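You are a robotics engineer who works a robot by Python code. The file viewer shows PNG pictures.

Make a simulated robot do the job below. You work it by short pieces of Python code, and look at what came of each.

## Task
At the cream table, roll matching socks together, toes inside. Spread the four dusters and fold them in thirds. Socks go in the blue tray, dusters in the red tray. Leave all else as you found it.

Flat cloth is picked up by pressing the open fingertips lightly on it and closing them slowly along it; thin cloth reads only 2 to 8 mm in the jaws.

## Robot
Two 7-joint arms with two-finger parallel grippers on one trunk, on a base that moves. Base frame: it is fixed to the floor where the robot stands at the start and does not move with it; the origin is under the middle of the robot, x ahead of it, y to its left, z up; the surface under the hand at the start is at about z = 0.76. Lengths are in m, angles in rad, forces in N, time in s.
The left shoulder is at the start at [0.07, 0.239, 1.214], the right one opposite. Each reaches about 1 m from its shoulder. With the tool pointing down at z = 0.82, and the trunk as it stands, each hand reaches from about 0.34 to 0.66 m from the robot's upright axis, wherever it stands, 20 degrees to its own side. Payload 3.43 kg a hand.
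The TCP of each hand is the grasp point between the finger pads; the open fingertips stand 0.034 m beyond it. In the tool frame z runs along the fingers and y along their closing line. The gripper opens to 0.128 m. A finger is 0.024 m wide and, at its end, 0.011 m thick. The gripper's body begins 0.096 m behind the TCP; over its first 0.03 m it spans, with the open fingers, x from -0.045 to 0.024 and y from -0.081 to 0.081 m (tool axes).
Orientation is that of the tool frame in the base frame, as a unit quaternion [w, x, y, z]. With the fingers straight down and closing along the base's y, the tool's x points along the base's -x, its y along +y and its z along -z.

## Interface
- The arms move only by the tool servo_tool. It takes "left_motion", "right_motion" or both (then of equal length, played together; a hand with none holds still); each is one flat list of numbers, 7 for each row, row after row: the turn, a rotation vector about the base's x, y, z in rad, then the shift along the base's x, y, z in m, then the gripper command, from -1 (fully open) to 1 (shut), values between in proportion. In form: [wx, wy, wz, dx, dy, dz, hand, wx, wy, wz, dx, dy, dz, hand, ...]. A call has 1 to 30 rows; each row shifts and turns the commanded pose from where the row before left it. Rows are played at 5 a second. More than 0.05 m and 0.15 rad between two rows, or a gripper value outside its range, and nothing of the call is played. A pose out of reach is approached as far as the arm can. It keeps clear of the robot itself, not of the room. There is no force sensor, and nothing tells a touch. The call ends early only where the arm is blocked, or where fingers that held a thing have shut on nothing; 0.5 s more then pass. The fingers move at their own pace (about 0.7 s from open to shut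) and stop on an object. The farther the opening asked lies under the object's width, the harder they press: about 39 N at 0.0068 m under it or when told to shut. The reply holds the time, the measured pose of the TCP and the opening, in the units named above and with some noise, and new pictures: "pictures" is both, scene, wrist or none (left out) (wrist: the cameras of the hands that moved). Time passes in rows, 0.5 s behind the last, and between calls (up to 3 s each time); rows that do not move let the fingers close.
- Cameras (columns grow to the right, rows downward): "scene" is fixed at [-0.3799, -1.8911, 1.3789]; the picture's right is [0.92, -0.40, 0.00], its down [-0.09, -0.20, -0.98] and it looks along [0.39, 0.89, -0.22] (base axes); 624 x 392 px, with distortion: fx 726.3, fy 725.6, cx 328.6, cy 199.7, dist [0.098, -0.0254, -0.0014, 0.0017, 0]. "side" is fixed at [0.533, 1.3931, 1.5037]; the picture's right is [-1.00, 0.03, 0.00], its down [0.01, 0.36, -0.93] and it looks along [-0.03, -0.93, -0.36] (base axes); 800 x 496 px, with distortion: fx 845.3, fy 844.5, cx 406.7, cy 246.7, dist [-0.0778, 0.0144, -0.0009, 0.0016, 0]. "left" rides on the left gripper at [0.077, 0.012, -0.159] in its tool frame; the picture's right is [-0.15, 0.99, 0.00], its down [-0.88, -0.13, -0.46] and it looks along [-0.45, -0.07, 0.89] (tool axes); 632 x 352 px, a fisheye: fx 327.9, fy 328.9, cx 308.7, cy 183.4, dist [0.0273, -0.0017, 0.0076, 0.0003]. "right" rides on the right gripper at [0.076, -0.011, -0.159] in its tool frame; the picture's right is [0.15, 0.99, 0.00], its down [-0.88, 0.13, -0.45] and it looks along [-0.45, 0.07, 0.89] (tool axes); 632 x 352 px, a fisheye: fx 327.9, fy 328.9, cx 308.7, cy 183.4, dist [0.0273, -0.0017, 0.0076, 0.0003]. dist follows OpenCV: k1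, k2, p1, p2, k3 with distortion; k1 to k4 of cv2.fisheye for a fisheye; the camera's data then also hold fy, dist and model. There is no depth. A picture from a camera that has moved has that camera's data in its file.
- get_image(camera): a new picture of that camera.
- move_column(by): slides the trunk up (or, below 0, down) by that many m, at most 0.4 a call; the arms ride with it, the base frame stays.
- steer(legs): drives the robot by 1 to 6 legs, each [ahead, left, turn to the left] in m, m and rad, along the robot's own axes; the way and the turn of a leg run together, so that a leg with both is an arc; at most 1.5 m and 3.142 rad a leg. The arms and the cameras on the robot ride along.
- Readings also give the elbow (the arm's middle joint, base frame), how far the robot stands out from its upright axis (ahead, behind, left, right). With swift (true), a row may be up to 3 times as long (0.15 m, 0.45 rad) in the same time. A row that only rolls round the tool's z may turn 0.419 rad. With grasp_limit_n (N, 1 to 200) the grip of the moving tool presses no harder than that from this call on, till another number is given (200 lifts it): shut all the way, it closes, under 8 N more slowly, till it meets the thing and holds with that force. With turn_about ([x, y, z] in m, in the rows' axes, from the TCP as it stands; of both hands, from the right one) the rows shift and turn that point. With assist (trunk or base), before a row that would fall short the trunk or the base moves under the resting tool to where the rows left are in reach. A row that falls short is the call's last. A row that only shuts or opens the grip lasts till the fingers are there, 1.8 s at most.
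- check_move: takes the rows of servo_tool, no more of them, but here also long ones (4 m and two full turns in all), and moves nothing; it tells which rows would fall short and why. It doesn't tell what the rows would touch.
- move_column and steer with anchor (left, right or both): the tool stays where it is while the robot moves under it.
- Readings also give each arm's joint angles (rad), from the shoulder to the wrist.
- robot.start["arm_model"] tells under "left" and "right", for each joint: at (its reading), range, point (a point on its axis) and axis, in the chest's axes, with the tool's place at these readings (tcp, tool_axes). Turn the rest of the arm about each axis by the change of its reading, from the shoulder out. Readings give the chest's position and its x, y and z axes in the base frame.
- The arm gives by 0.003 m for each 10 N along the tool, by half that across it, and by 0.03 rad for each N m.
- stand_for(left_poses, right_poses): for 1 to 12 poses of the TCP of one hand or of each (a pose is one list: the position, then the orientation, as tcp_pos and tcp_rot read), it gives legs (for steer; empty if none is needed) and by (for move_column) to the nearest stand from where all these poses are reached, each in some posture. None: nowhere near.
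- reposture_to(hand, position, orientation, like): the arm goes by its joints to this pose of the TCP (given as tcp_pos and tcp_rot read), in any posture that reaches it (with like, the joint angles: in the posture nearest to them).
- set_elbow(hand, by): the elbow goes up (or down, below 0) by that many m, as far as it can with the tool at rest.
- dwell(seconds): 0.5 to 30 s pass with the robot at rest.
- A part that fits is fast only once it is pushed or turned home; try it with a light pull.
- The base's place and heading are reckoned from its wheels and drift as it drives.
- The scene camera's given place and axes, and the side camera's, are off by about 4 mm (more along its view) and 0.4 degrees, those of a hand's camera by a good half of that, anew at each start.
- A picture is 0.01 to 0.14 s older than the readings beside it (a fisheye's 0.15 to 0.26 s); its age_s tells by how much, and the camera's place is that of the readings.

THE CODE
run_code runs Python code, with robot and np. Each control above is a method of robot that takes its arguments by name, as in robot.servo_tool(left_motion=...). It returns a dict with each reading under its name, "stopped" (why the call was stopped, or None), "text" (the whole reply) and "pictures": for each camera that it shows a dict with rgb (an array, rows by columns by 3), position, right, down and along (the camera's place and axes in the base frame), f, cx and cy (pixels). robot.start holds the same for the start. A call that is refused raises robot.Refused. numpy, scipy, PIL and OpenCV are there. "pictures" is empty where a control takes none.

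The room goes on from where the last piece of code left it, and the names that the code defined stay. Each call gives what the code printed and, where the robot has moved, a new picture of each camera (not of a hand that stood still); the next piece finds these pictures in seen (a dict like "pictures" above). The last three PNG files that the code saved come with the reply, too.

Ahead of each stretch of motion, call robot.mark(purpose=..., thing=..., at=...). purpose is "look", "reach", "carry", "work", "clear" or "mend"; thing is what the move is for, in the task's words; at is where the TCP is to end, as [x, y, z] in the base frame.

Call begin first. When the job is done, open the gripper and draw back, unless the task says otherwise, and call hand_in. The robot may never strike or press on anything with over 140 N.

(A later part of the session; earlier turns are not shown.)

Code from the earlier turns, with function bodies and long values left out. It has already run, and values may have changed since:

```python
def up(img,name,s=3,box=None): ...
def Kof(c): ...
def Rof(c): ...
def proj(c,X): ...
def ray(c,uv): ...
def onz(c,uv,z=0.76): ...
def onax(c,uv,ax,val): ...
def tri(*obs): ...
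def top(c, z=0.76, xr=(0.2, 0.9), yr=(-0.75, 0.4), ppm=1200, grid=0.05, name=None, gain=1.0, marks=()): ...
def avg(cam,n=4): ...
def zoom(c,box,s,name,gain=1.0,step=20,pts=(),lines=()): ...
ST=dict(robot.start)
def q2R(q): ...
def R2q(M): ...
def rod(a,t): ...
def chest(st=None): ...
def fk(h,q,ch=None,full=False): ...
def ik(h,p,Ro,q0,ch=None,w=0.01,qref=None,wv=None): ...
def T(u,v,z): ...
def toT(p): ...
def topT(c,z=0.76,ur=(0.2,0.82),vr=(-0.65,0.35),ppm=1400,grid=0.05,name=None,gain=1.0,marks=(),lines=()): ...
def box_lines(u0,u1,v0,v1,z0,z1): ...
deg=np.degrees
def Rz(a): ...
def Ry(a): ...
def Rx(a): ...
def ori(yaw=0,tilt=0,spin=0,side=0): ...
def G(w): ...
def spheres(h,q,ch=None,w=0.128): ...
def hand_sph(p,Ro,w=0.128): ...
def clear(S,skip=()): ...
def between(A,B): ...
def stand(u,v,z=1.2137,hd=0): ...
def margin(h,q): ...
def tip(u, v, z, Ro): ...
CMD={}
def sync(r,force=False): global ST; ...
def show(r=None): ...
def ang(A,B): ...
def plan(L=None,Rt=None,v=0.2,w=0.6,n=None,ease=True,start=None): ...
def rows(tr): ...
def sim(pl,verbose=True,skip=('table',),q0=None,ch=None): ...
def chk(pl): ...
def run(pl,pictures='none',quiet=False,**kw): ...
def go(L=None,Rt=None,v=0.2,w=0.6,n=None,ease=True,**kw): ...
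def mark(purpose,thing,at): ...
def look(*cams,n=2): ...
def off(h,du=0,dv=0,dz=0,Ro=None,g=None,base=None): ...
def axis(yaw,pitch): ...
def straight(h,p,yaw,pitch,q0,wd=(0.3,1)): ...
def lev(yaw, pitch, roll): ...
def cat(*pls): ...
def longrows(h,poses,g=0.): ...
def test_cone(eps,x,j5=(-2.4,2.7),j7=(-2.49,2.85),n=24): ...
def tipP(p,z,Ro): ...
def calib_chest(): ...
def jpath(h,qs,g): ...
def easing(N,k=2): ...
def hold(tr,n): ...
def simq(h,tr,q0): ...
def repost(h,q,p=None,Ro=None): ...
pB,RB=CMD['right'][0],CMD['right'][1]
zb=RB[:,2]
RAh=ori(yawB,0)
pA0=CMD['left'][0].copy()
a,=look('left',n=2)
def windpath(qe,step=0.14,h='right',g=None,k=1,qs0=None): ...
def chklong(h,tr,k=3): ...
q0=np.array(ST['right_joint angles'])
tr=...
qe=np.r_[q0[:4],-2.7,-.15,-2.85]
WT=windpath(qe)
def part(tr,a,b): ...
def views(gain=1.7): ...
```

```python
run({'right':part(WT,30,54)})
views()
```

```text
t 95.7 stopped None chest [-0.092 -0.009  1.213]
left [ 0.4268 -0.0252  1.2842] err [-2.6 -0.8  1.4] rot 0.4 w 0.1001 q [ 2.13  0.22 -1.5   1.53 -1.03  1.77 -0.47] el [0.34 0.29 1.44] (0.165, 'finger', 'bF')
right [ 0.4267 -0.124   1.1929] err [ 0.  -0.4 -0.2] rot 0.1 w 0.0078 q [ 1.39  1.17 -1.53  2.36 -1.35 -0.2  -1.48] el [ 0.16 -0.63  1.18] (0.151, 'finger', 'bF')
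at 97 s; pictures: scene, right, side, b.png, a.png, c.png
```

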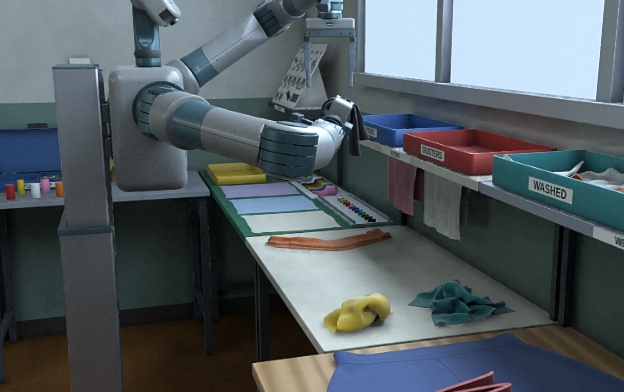

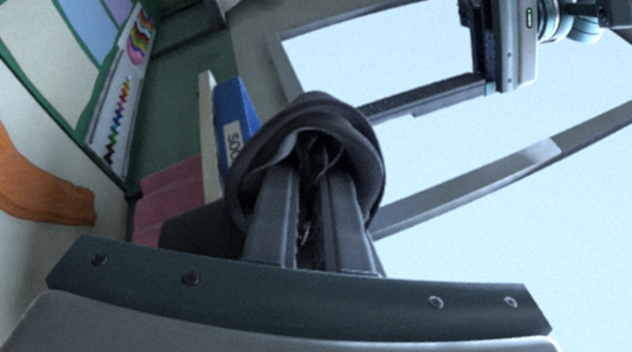

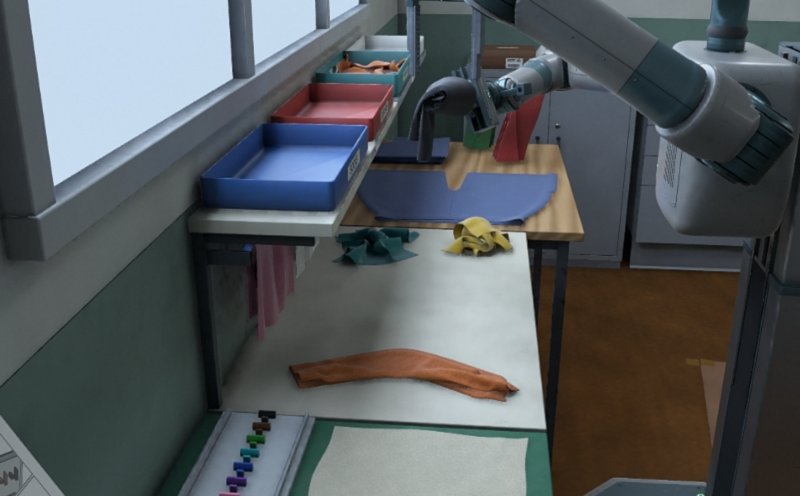

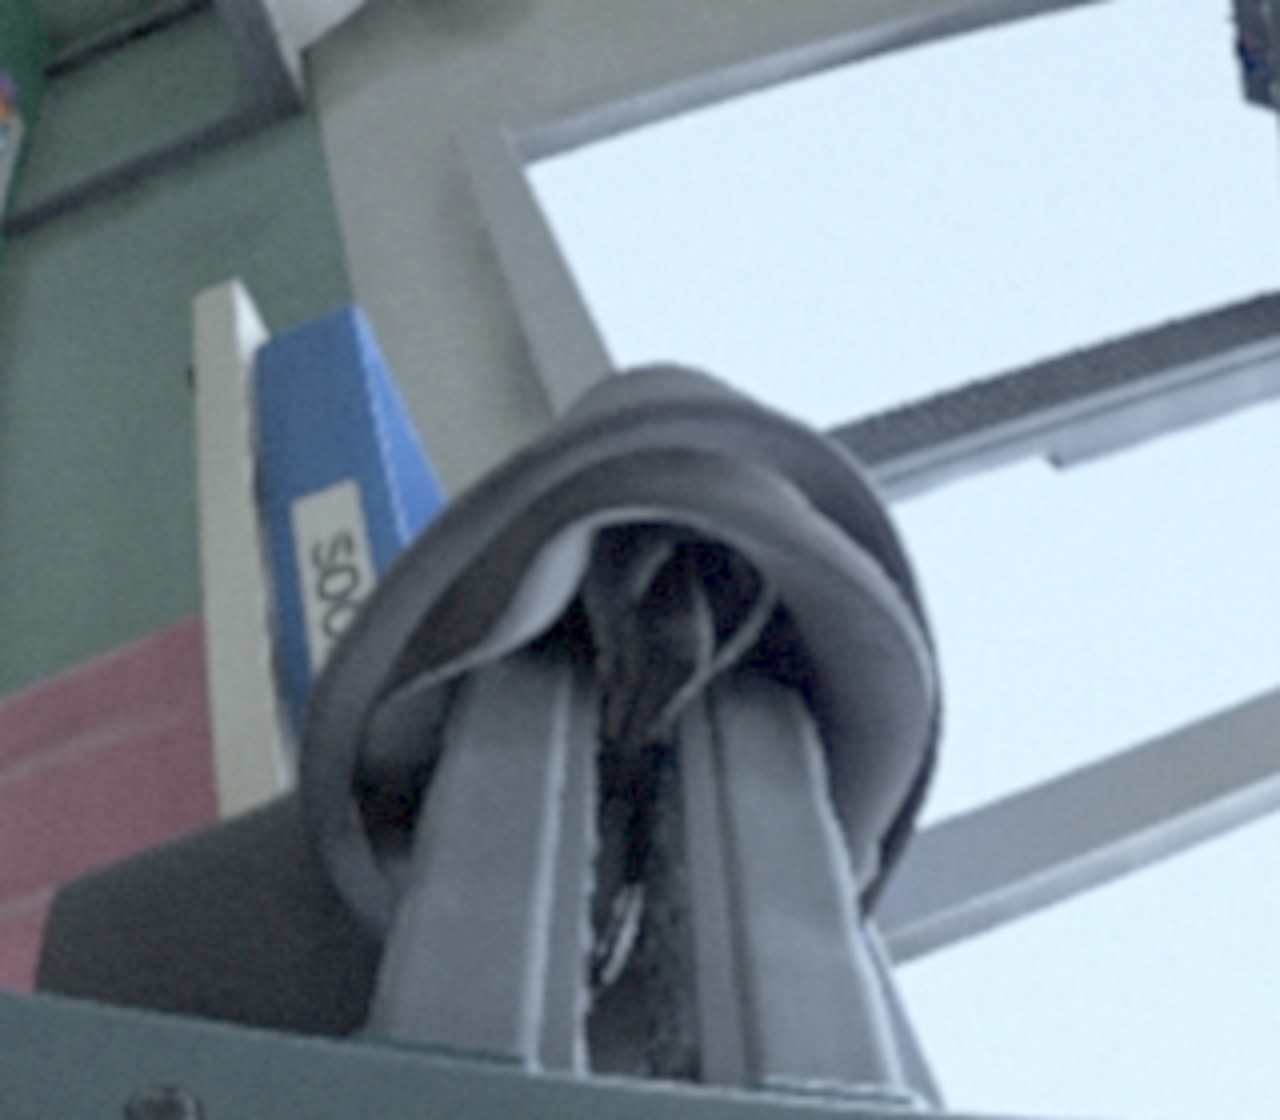

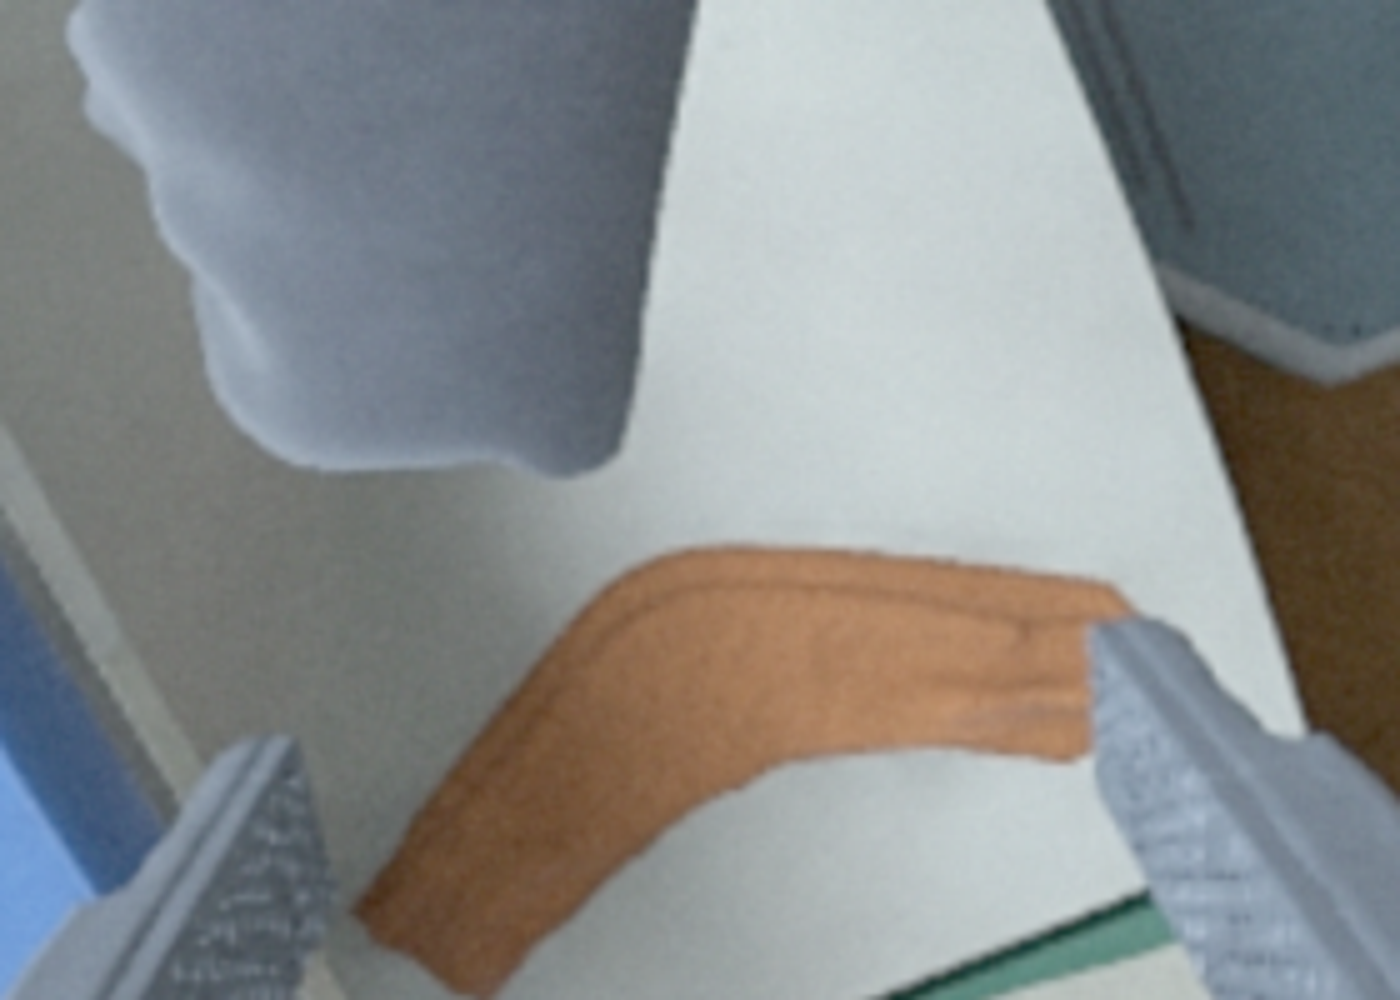

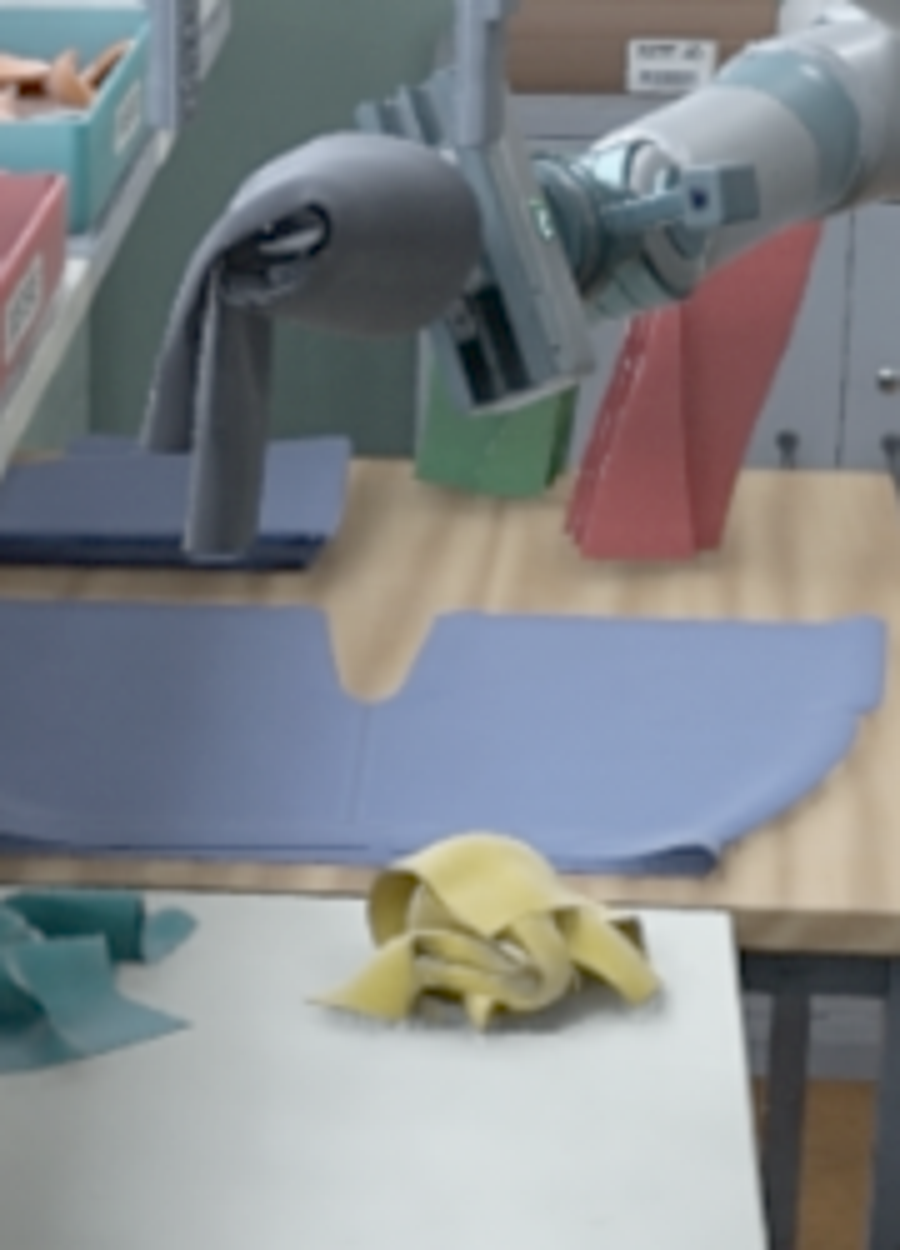

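```python
for i in range(66,72): print(i,toT(WT[1][i].T).round(2)[1],toT(WT[0][i]).round(3))
run({'right':part(WT,54,69)})
views()
```

```text
66 [-0.9   0.26  0.35] [ 0.401 -0.113  1.192]
67 [-0.93  0.29  0.22] [ 0.399 -0.112  1.191]
68 [-0.95  0.3   0.08] [ 0.397 -0.111  1.19 ]
69 [-0.95  0.31 -0.06] [ 0.395 -0.11   1.188]
70 [-0.93  0.32 -0.19] [ 0.393 -0.109  1.187]
71 [-0.89  0.31 -0.33] [ 0.392 -0.109  1.185]
t 100.7 stopped None chest [-0.092 -0.009  1.214]
left [ 0.4268 -0.0252  1.2842] err [-2.6 -0.8  1.4] rot 0.4 w 0.1001 q [ 2.13  0.22 -1.5   1.54 -1.03  1.77 -0.47] el [0.34 0.29 1.44] (0.165, 'finger', 'bF')
right [ 0.395  -0.1106  1.1883] err [-0.1 -0.4 -0.1] rot 0.4 w 0.0078 q [ 1.32  1.17 -1.46  2.36 -2.22 -0.16 -2.7 ] el [ 0.16 -0.63  1.17] (0.141, 'body', 'rF')
at 101 s; pictures: scene, right, side, b.png, a.png, c.png
```

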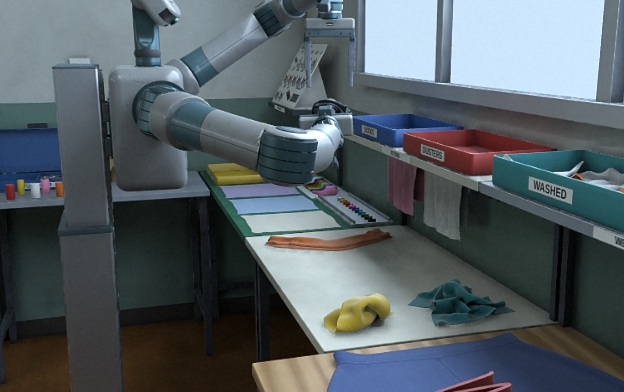

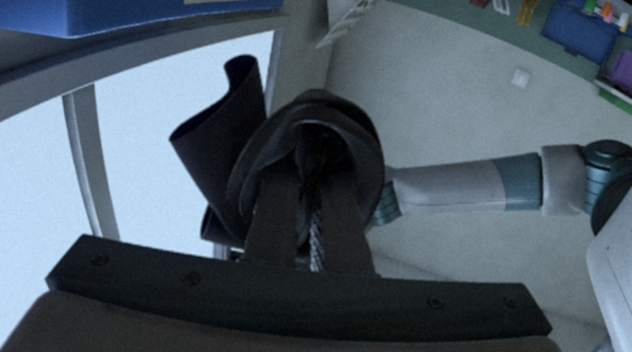

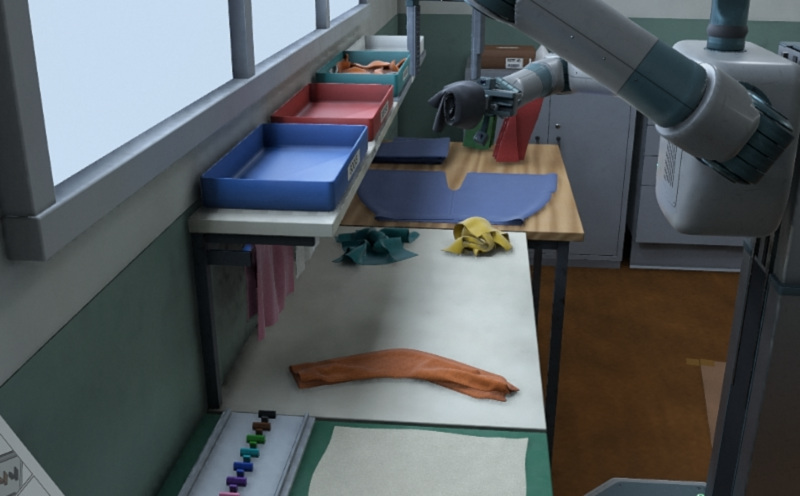

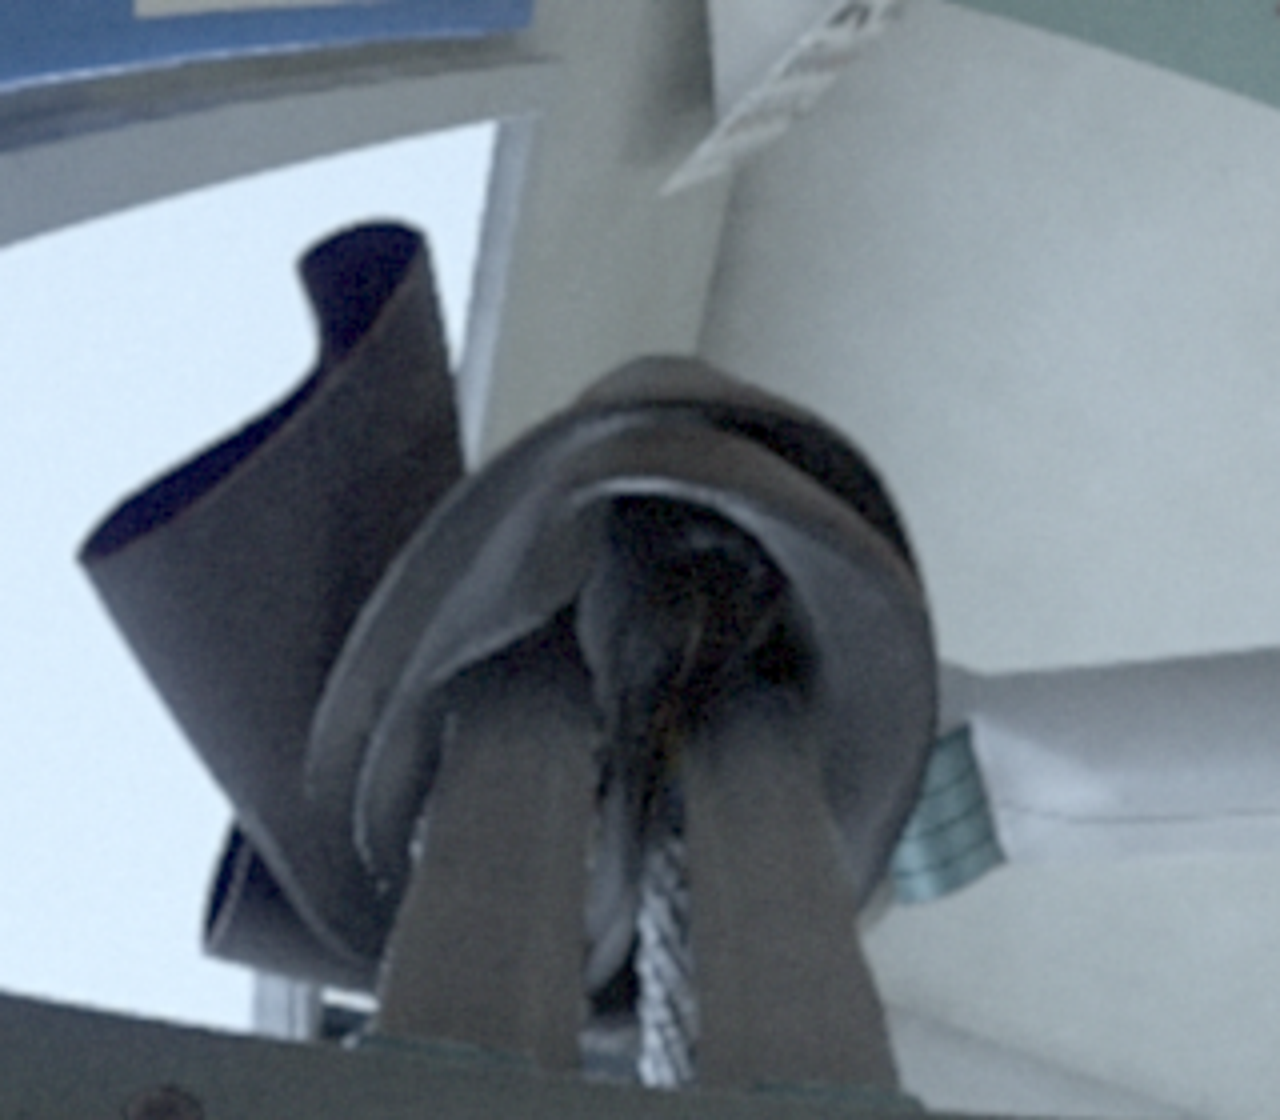

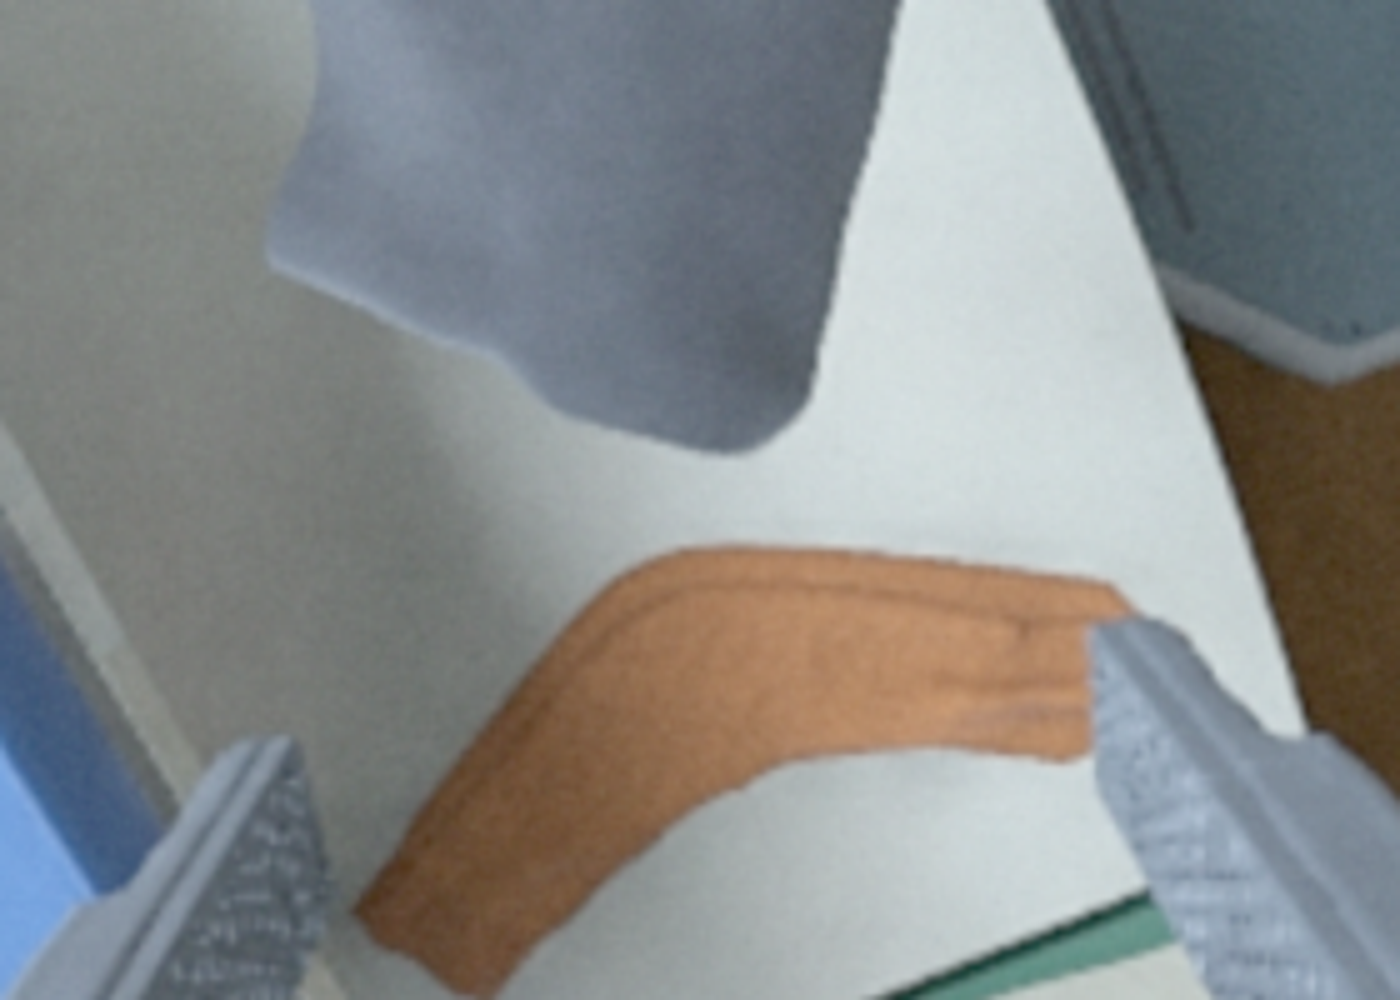

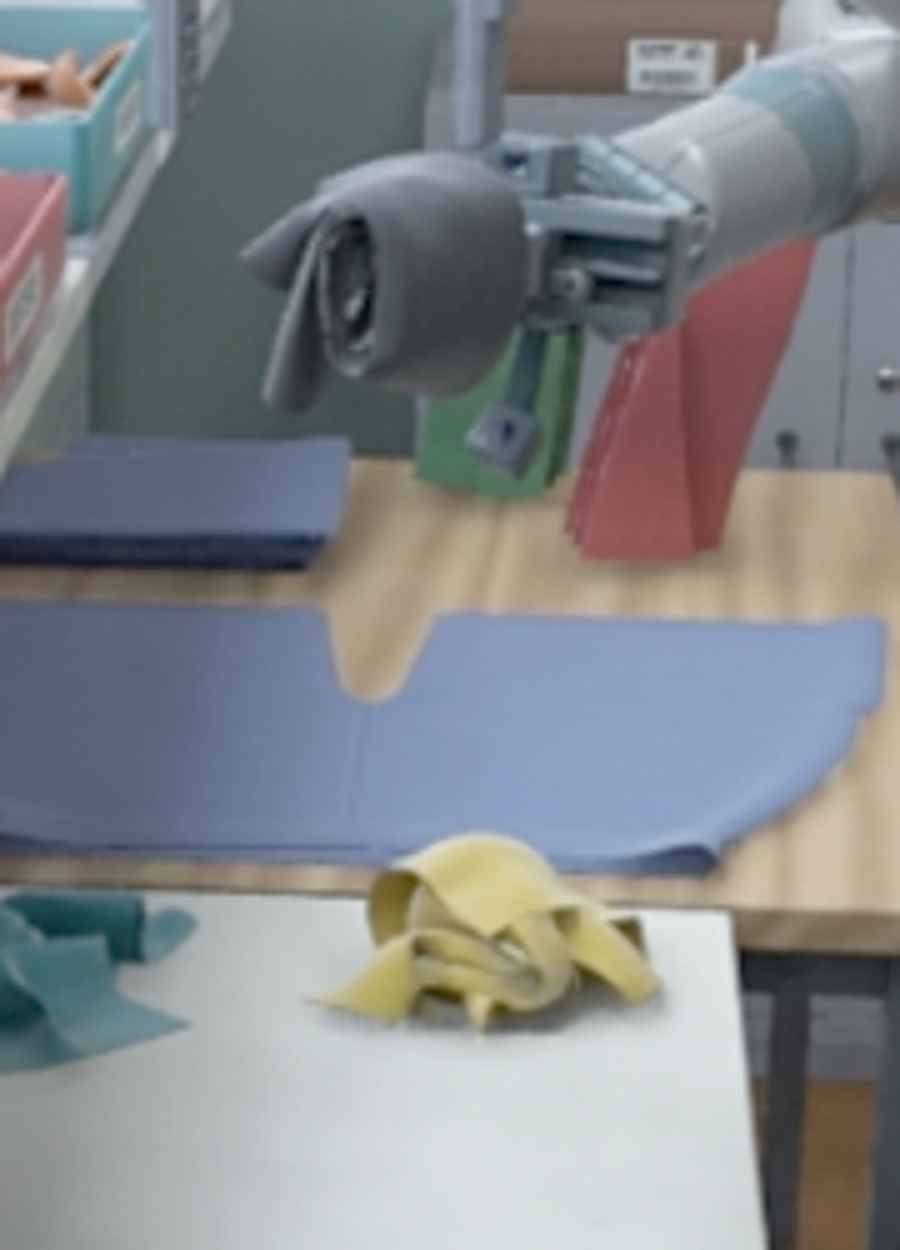

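```python
lfc,sdc=look('left','side',n=3)
pBm=np.array(ST['right_tcp_pos']);RBm=q2R(ST['right_tcp_rot'])
def inB(X): return ((np.asarray(X)-pBm)@RBm).round(4)
X,e=tri((lfc,(314,90.4)),(sdc,(450,92)));print(inB(X),e,toT(X))
for z in (1.19,1.205,1.215): print(z,inB(onz(lfc,(314,90.4),z)),inB(onz(lfc,(224,50),z)),inB(onz(lfc,(285,82),z)))
def tw(p,Ro,*xyz): return [p+Ro@np.array(a,float) for a in xyz]
fl=[tw(pBm,RBm,(-.012,s*.015,-.03),(-.012,s*.015,.034),(.012,s*.015,.034),(.012,s*.015,-.03)) for s in (-1,1)]+[tw(pBm,RBm,(x,-.015,.034),(x,.015,.034)) for x in (-.012,.012)]
zoom(lfc,(170,0,450,200),5,'a.png',1.7,step=20,lines=fl)
zoom(sdc,(410,65,530,150),10,'b.png',1.7,step=10,lines=fl)
```

```text
[-0.022  -0.0012  0.0639] [0.0048, 0.0048] [ 0.41360931 -0.05317592  1.2186    ]
1.19 [0.0066 0.0046 0.0642] [ 0.0044 -0.0597  0.023 ] [ 0.0064 -0.0168  0.0548]
1.205 [-0.0086  0.0039  0.0632] [-0.0108 -0.0566  0.0244] [-0.0088 -0.0162  0.0544]
1.215 [-0.0188  0.0034  0.0625] [-0.0208 -0.0545  0.0254] [-0.019  -0.0159  0.0541]
at 101 s; pictures: a.png, b.png
```

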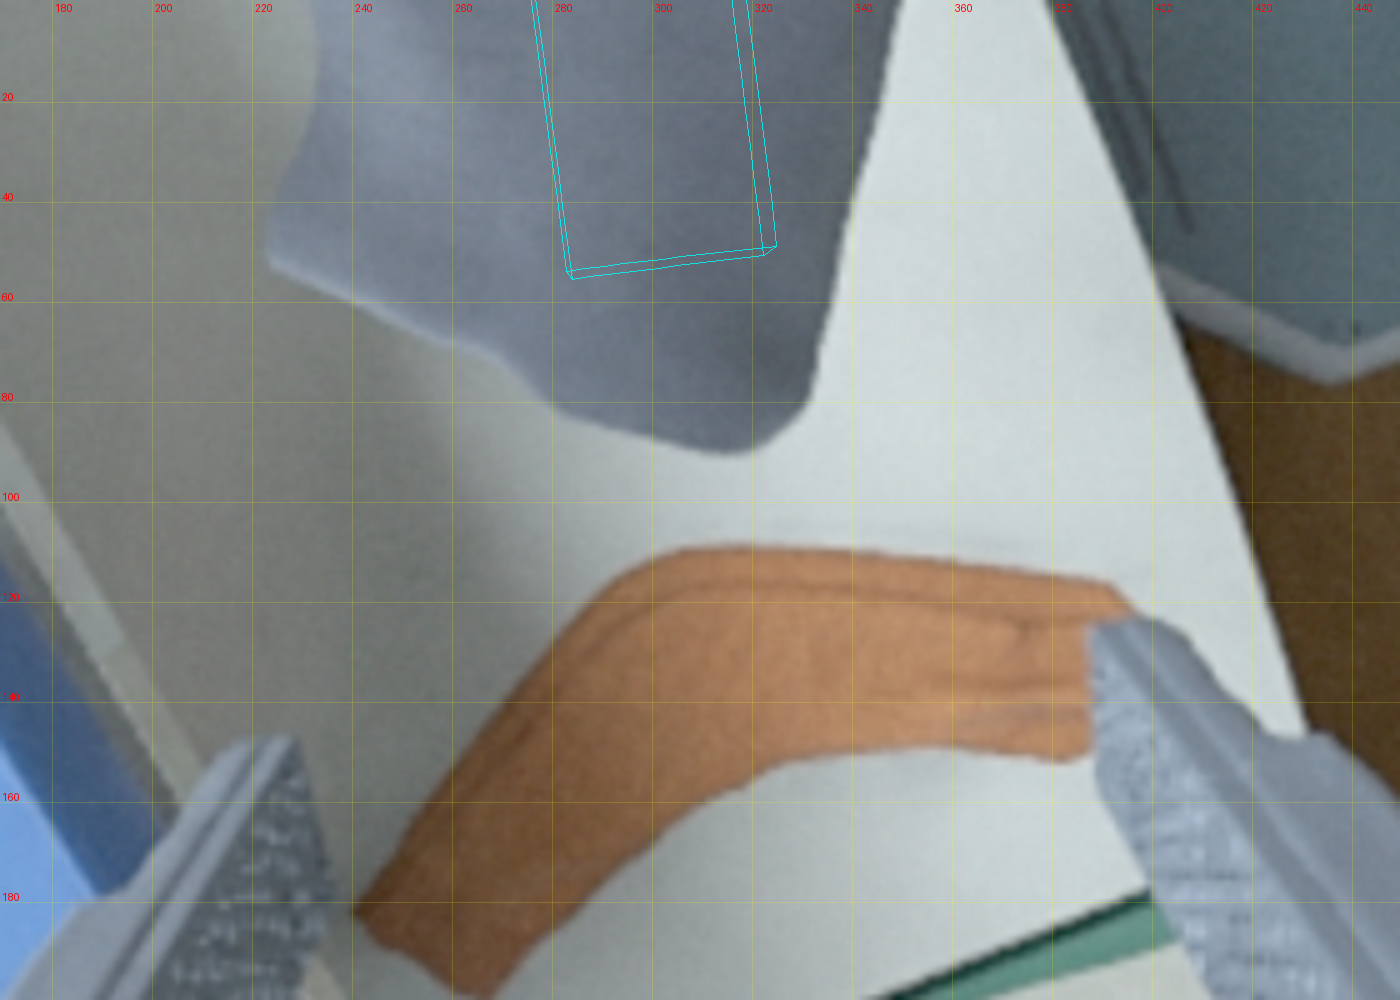

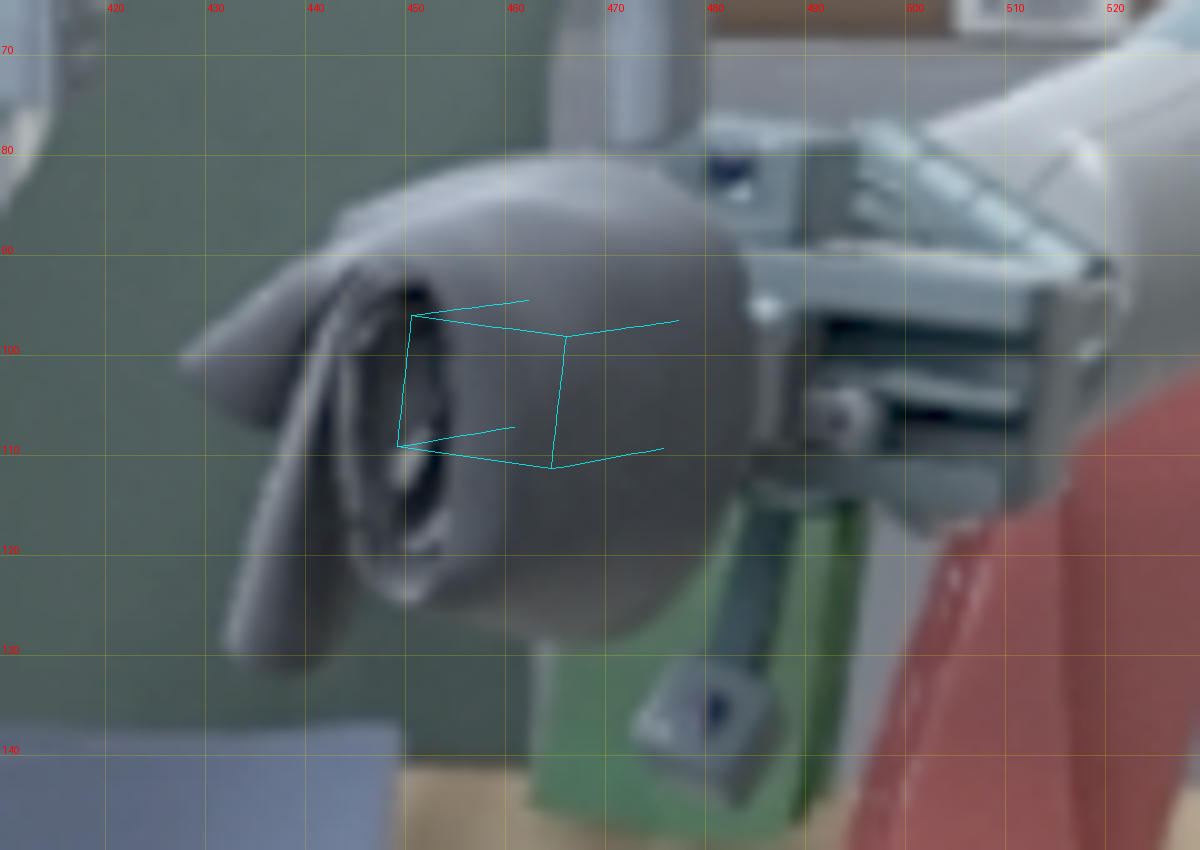

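```python
zb=RBm[:,2];yawB=deg(np.arctan2(toT(zb)[1],toT(zb)[0]));RAh=ori(yawB,4)
eL=np.array(ST['left_tcp_pos'])-CMD['left'][0]
tgt=pBm+RBm@[0.002,-0.001,0.0505]-eL
pl=plan(L=[(tgt+T(0,0,.065)-RBm[:,1]*.004,RAh,G(.105)),(tgt-RBm[:,1]*.003,RAh,G(.105))],v=0.1)
sim(pl)
mark('reach','dark sock roll',tgt)
run(pl,quiet=True)
a,=look('left',n=2);zoom(a,(170,20,450,260),4,'a.png',1.7,step=0)
go(L=[(tgt,RAh,G(.04)),(tgt,RAh,1.)],n=7,ease=False,grasp_limit_n=22)
a,=look('left',n=2);zoom(a,(170,20,450,260),4,'b.png',1.7,step=0)
a,=look('side',n=2);zoom(a,(410,55,530,150),10,'c.png',1.7,step=0)
```

```text
rows 7 worst {'left': (0.1, 'finger', 'bF', 7)} between (0.044, 'finger', 'finger', 7) {'left': array([ 2.03,  0.14, -1.59,  1.63, -1.14,  1.65, -0.38])}
t 112.4 stopped None chest [-0.092 -0.009  1.214]
left [ 0.4124 -0.061   1.1936] err [-1.7  1.2  2. ] rot 0.4 w 0.013 q [ 2.05  0.15 -1.58  1.66 -1.12  1.66 -0.36] el [0.36 0.26 1.41] (0.15, 'finger', 'bF')
right [ 0.3944 -0.1123  1.1876] err [-0.7 -2.1 -0.8] rot 0.3 w 0.0078 q [ 1.33  1.17 -1.47  2.36 -2.22 -0.17 -2.7 ] el [ 0.16 -0.63  1.17] (0.142, 'body', 'rF')
at 115 s; pictures: scene, left, side, a.png, b.png, c.png
```

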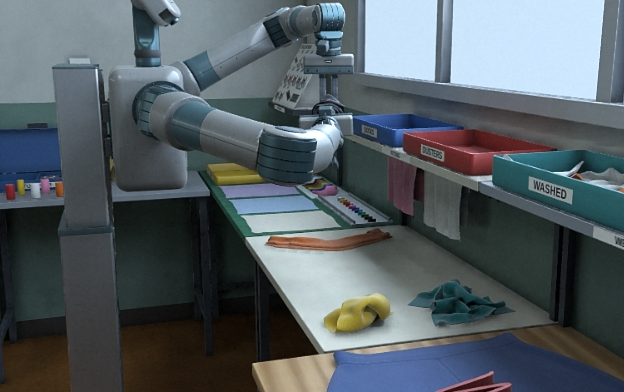

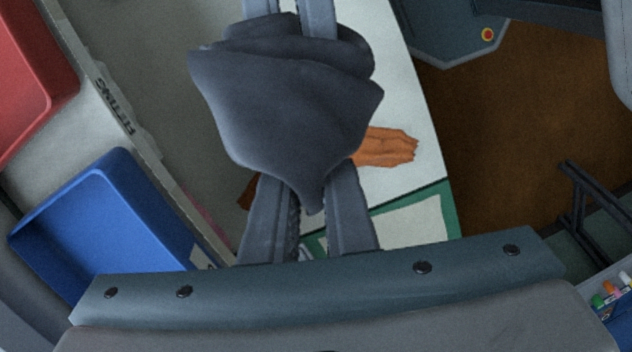

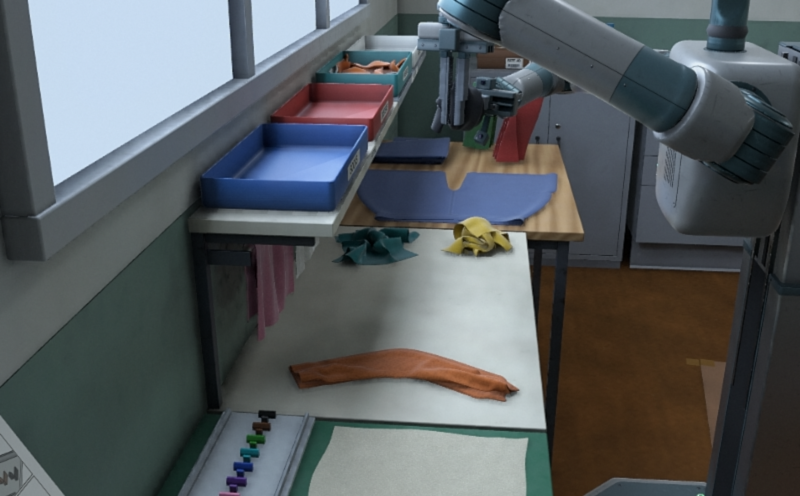

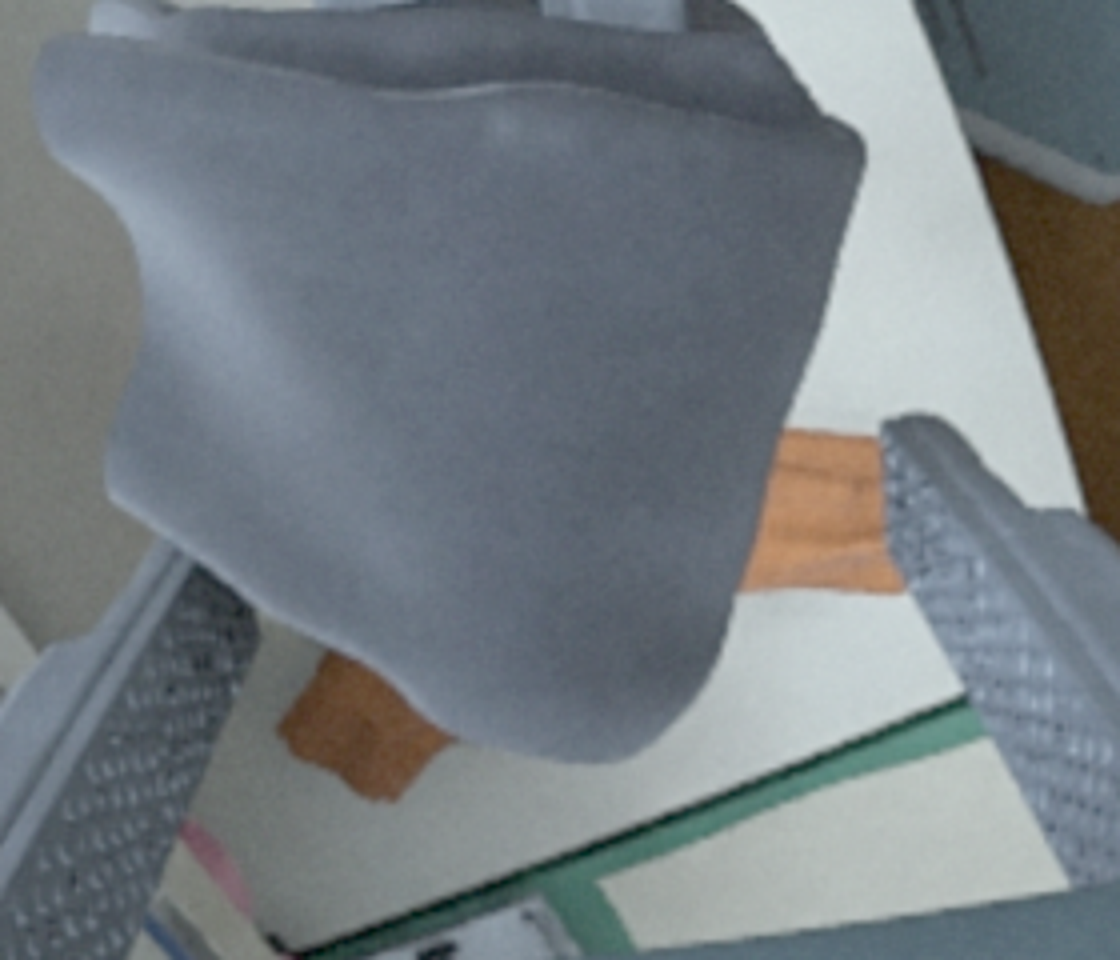

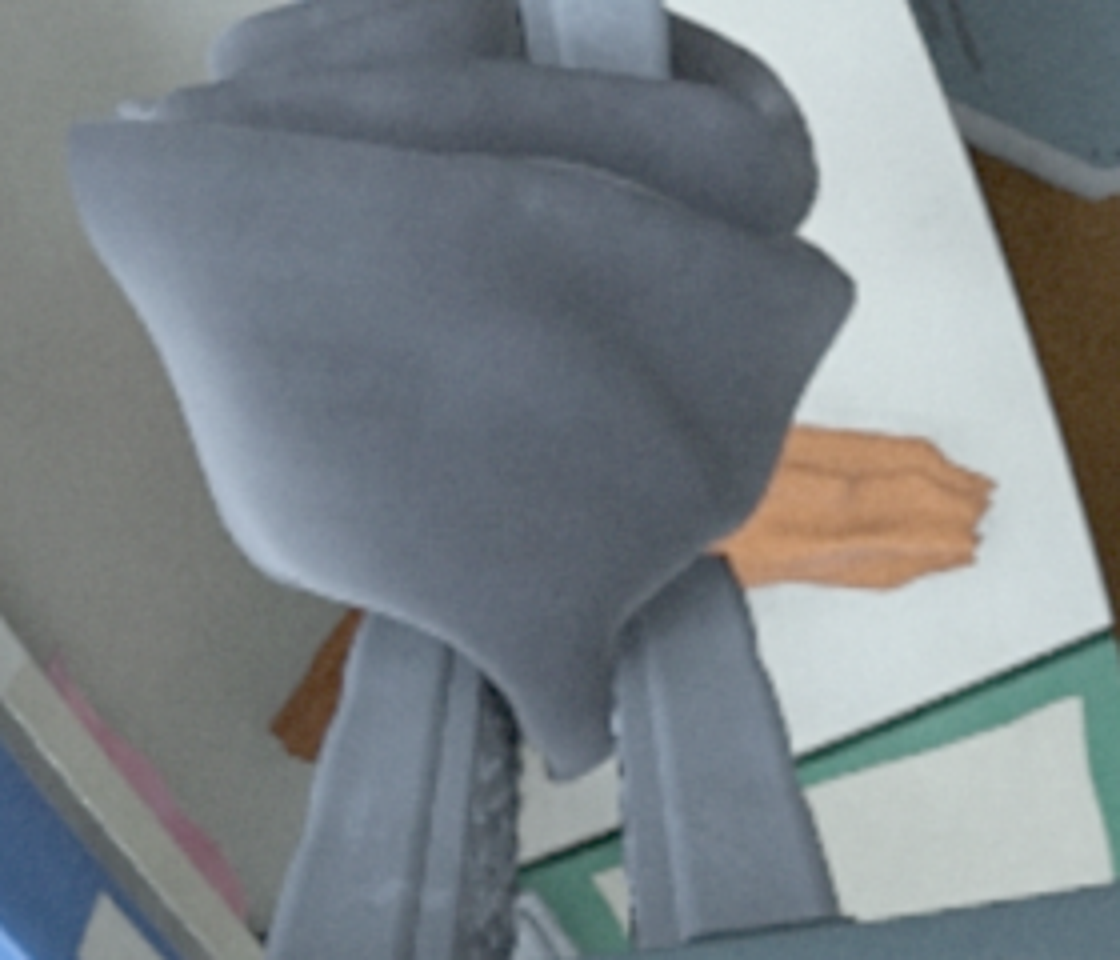

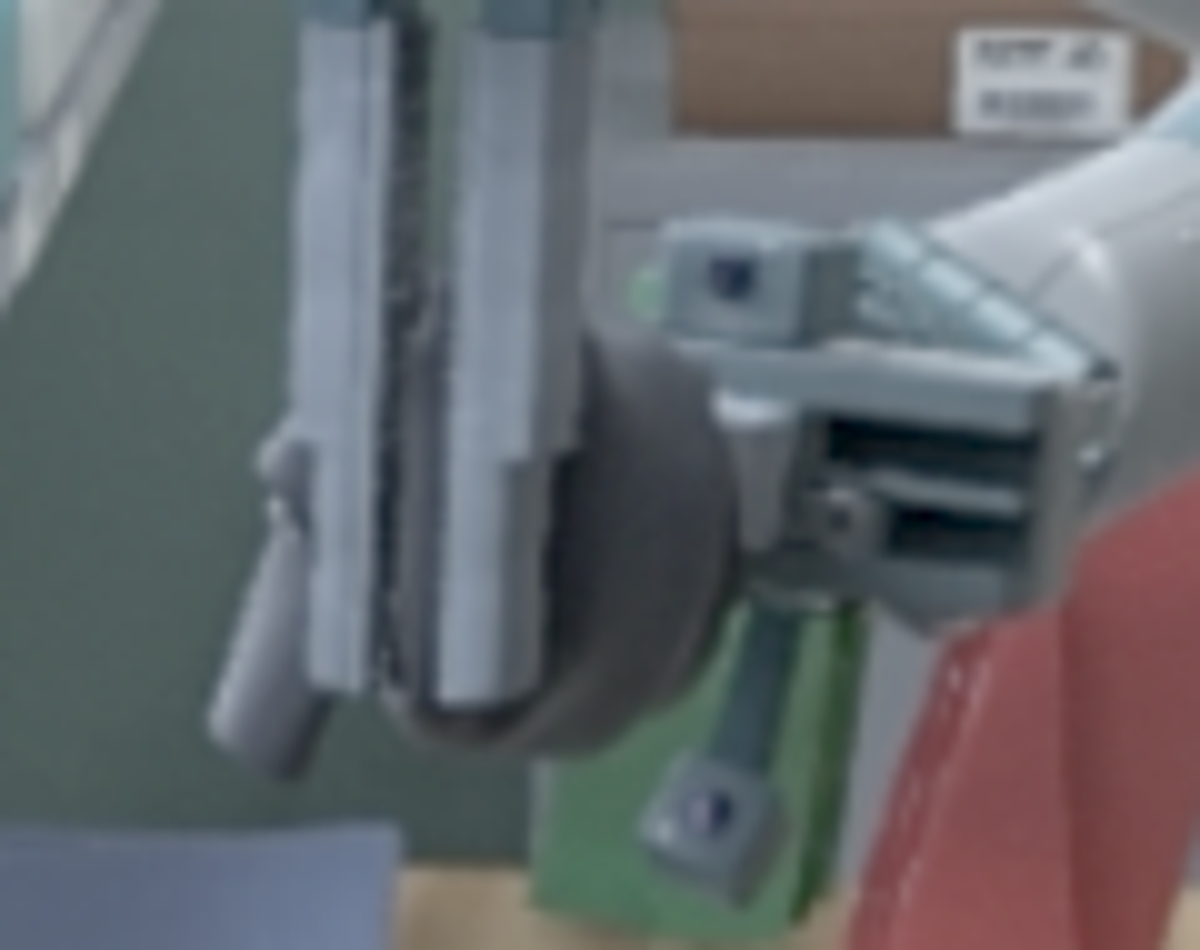

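```python
pB,RB=CMD['right'][0].copy(),CMD['right'][1].copy()
mark('clear','dark sock roll',pB-zb*0.10)
go(Rt=[(pB-zb*0.002,RB,G(.0145))],n=3,ease=False,quiet=True);print(ST['right_gripper_width'])
go(Rt=[(pB-zb*0.03,RB,G(.0145))],v=0.035)
a,=look('left',n=2);zoom(a,(150,0,470,240),4,'a.png',1.7,step=0)
a,=look('right',n=2);zoom(a,(150,0,470,280),4,'b.png',2,step=0)
```

```text
0.0143
t 120.0 stopped None chest [-0.092 -0.009  1.214]
left [ 0.4103 -0.0631  1.1931] err [-3.7 -0.8  1.5] rot 0.2 w 0.0109 q [ 2.05  0.14 -1.58  1.66 -1.12  1.66 -0.35] el [0.36 0.26 1.41] (0.152, 'finger', 'bF')
right [ 0.3858 -0.139   1.1849] err [-0.1 -0.5  0.4] rot 0.3 w 0.0122 q [ 1.44  1.25 -1.61  2.36 -2.34 -0.26 -2.57] el [ 0.13 -0.65  1.19] (0.15, 'body', 'rF')
at 120 s; pictures: scene, right, side, a.png, b.png
```

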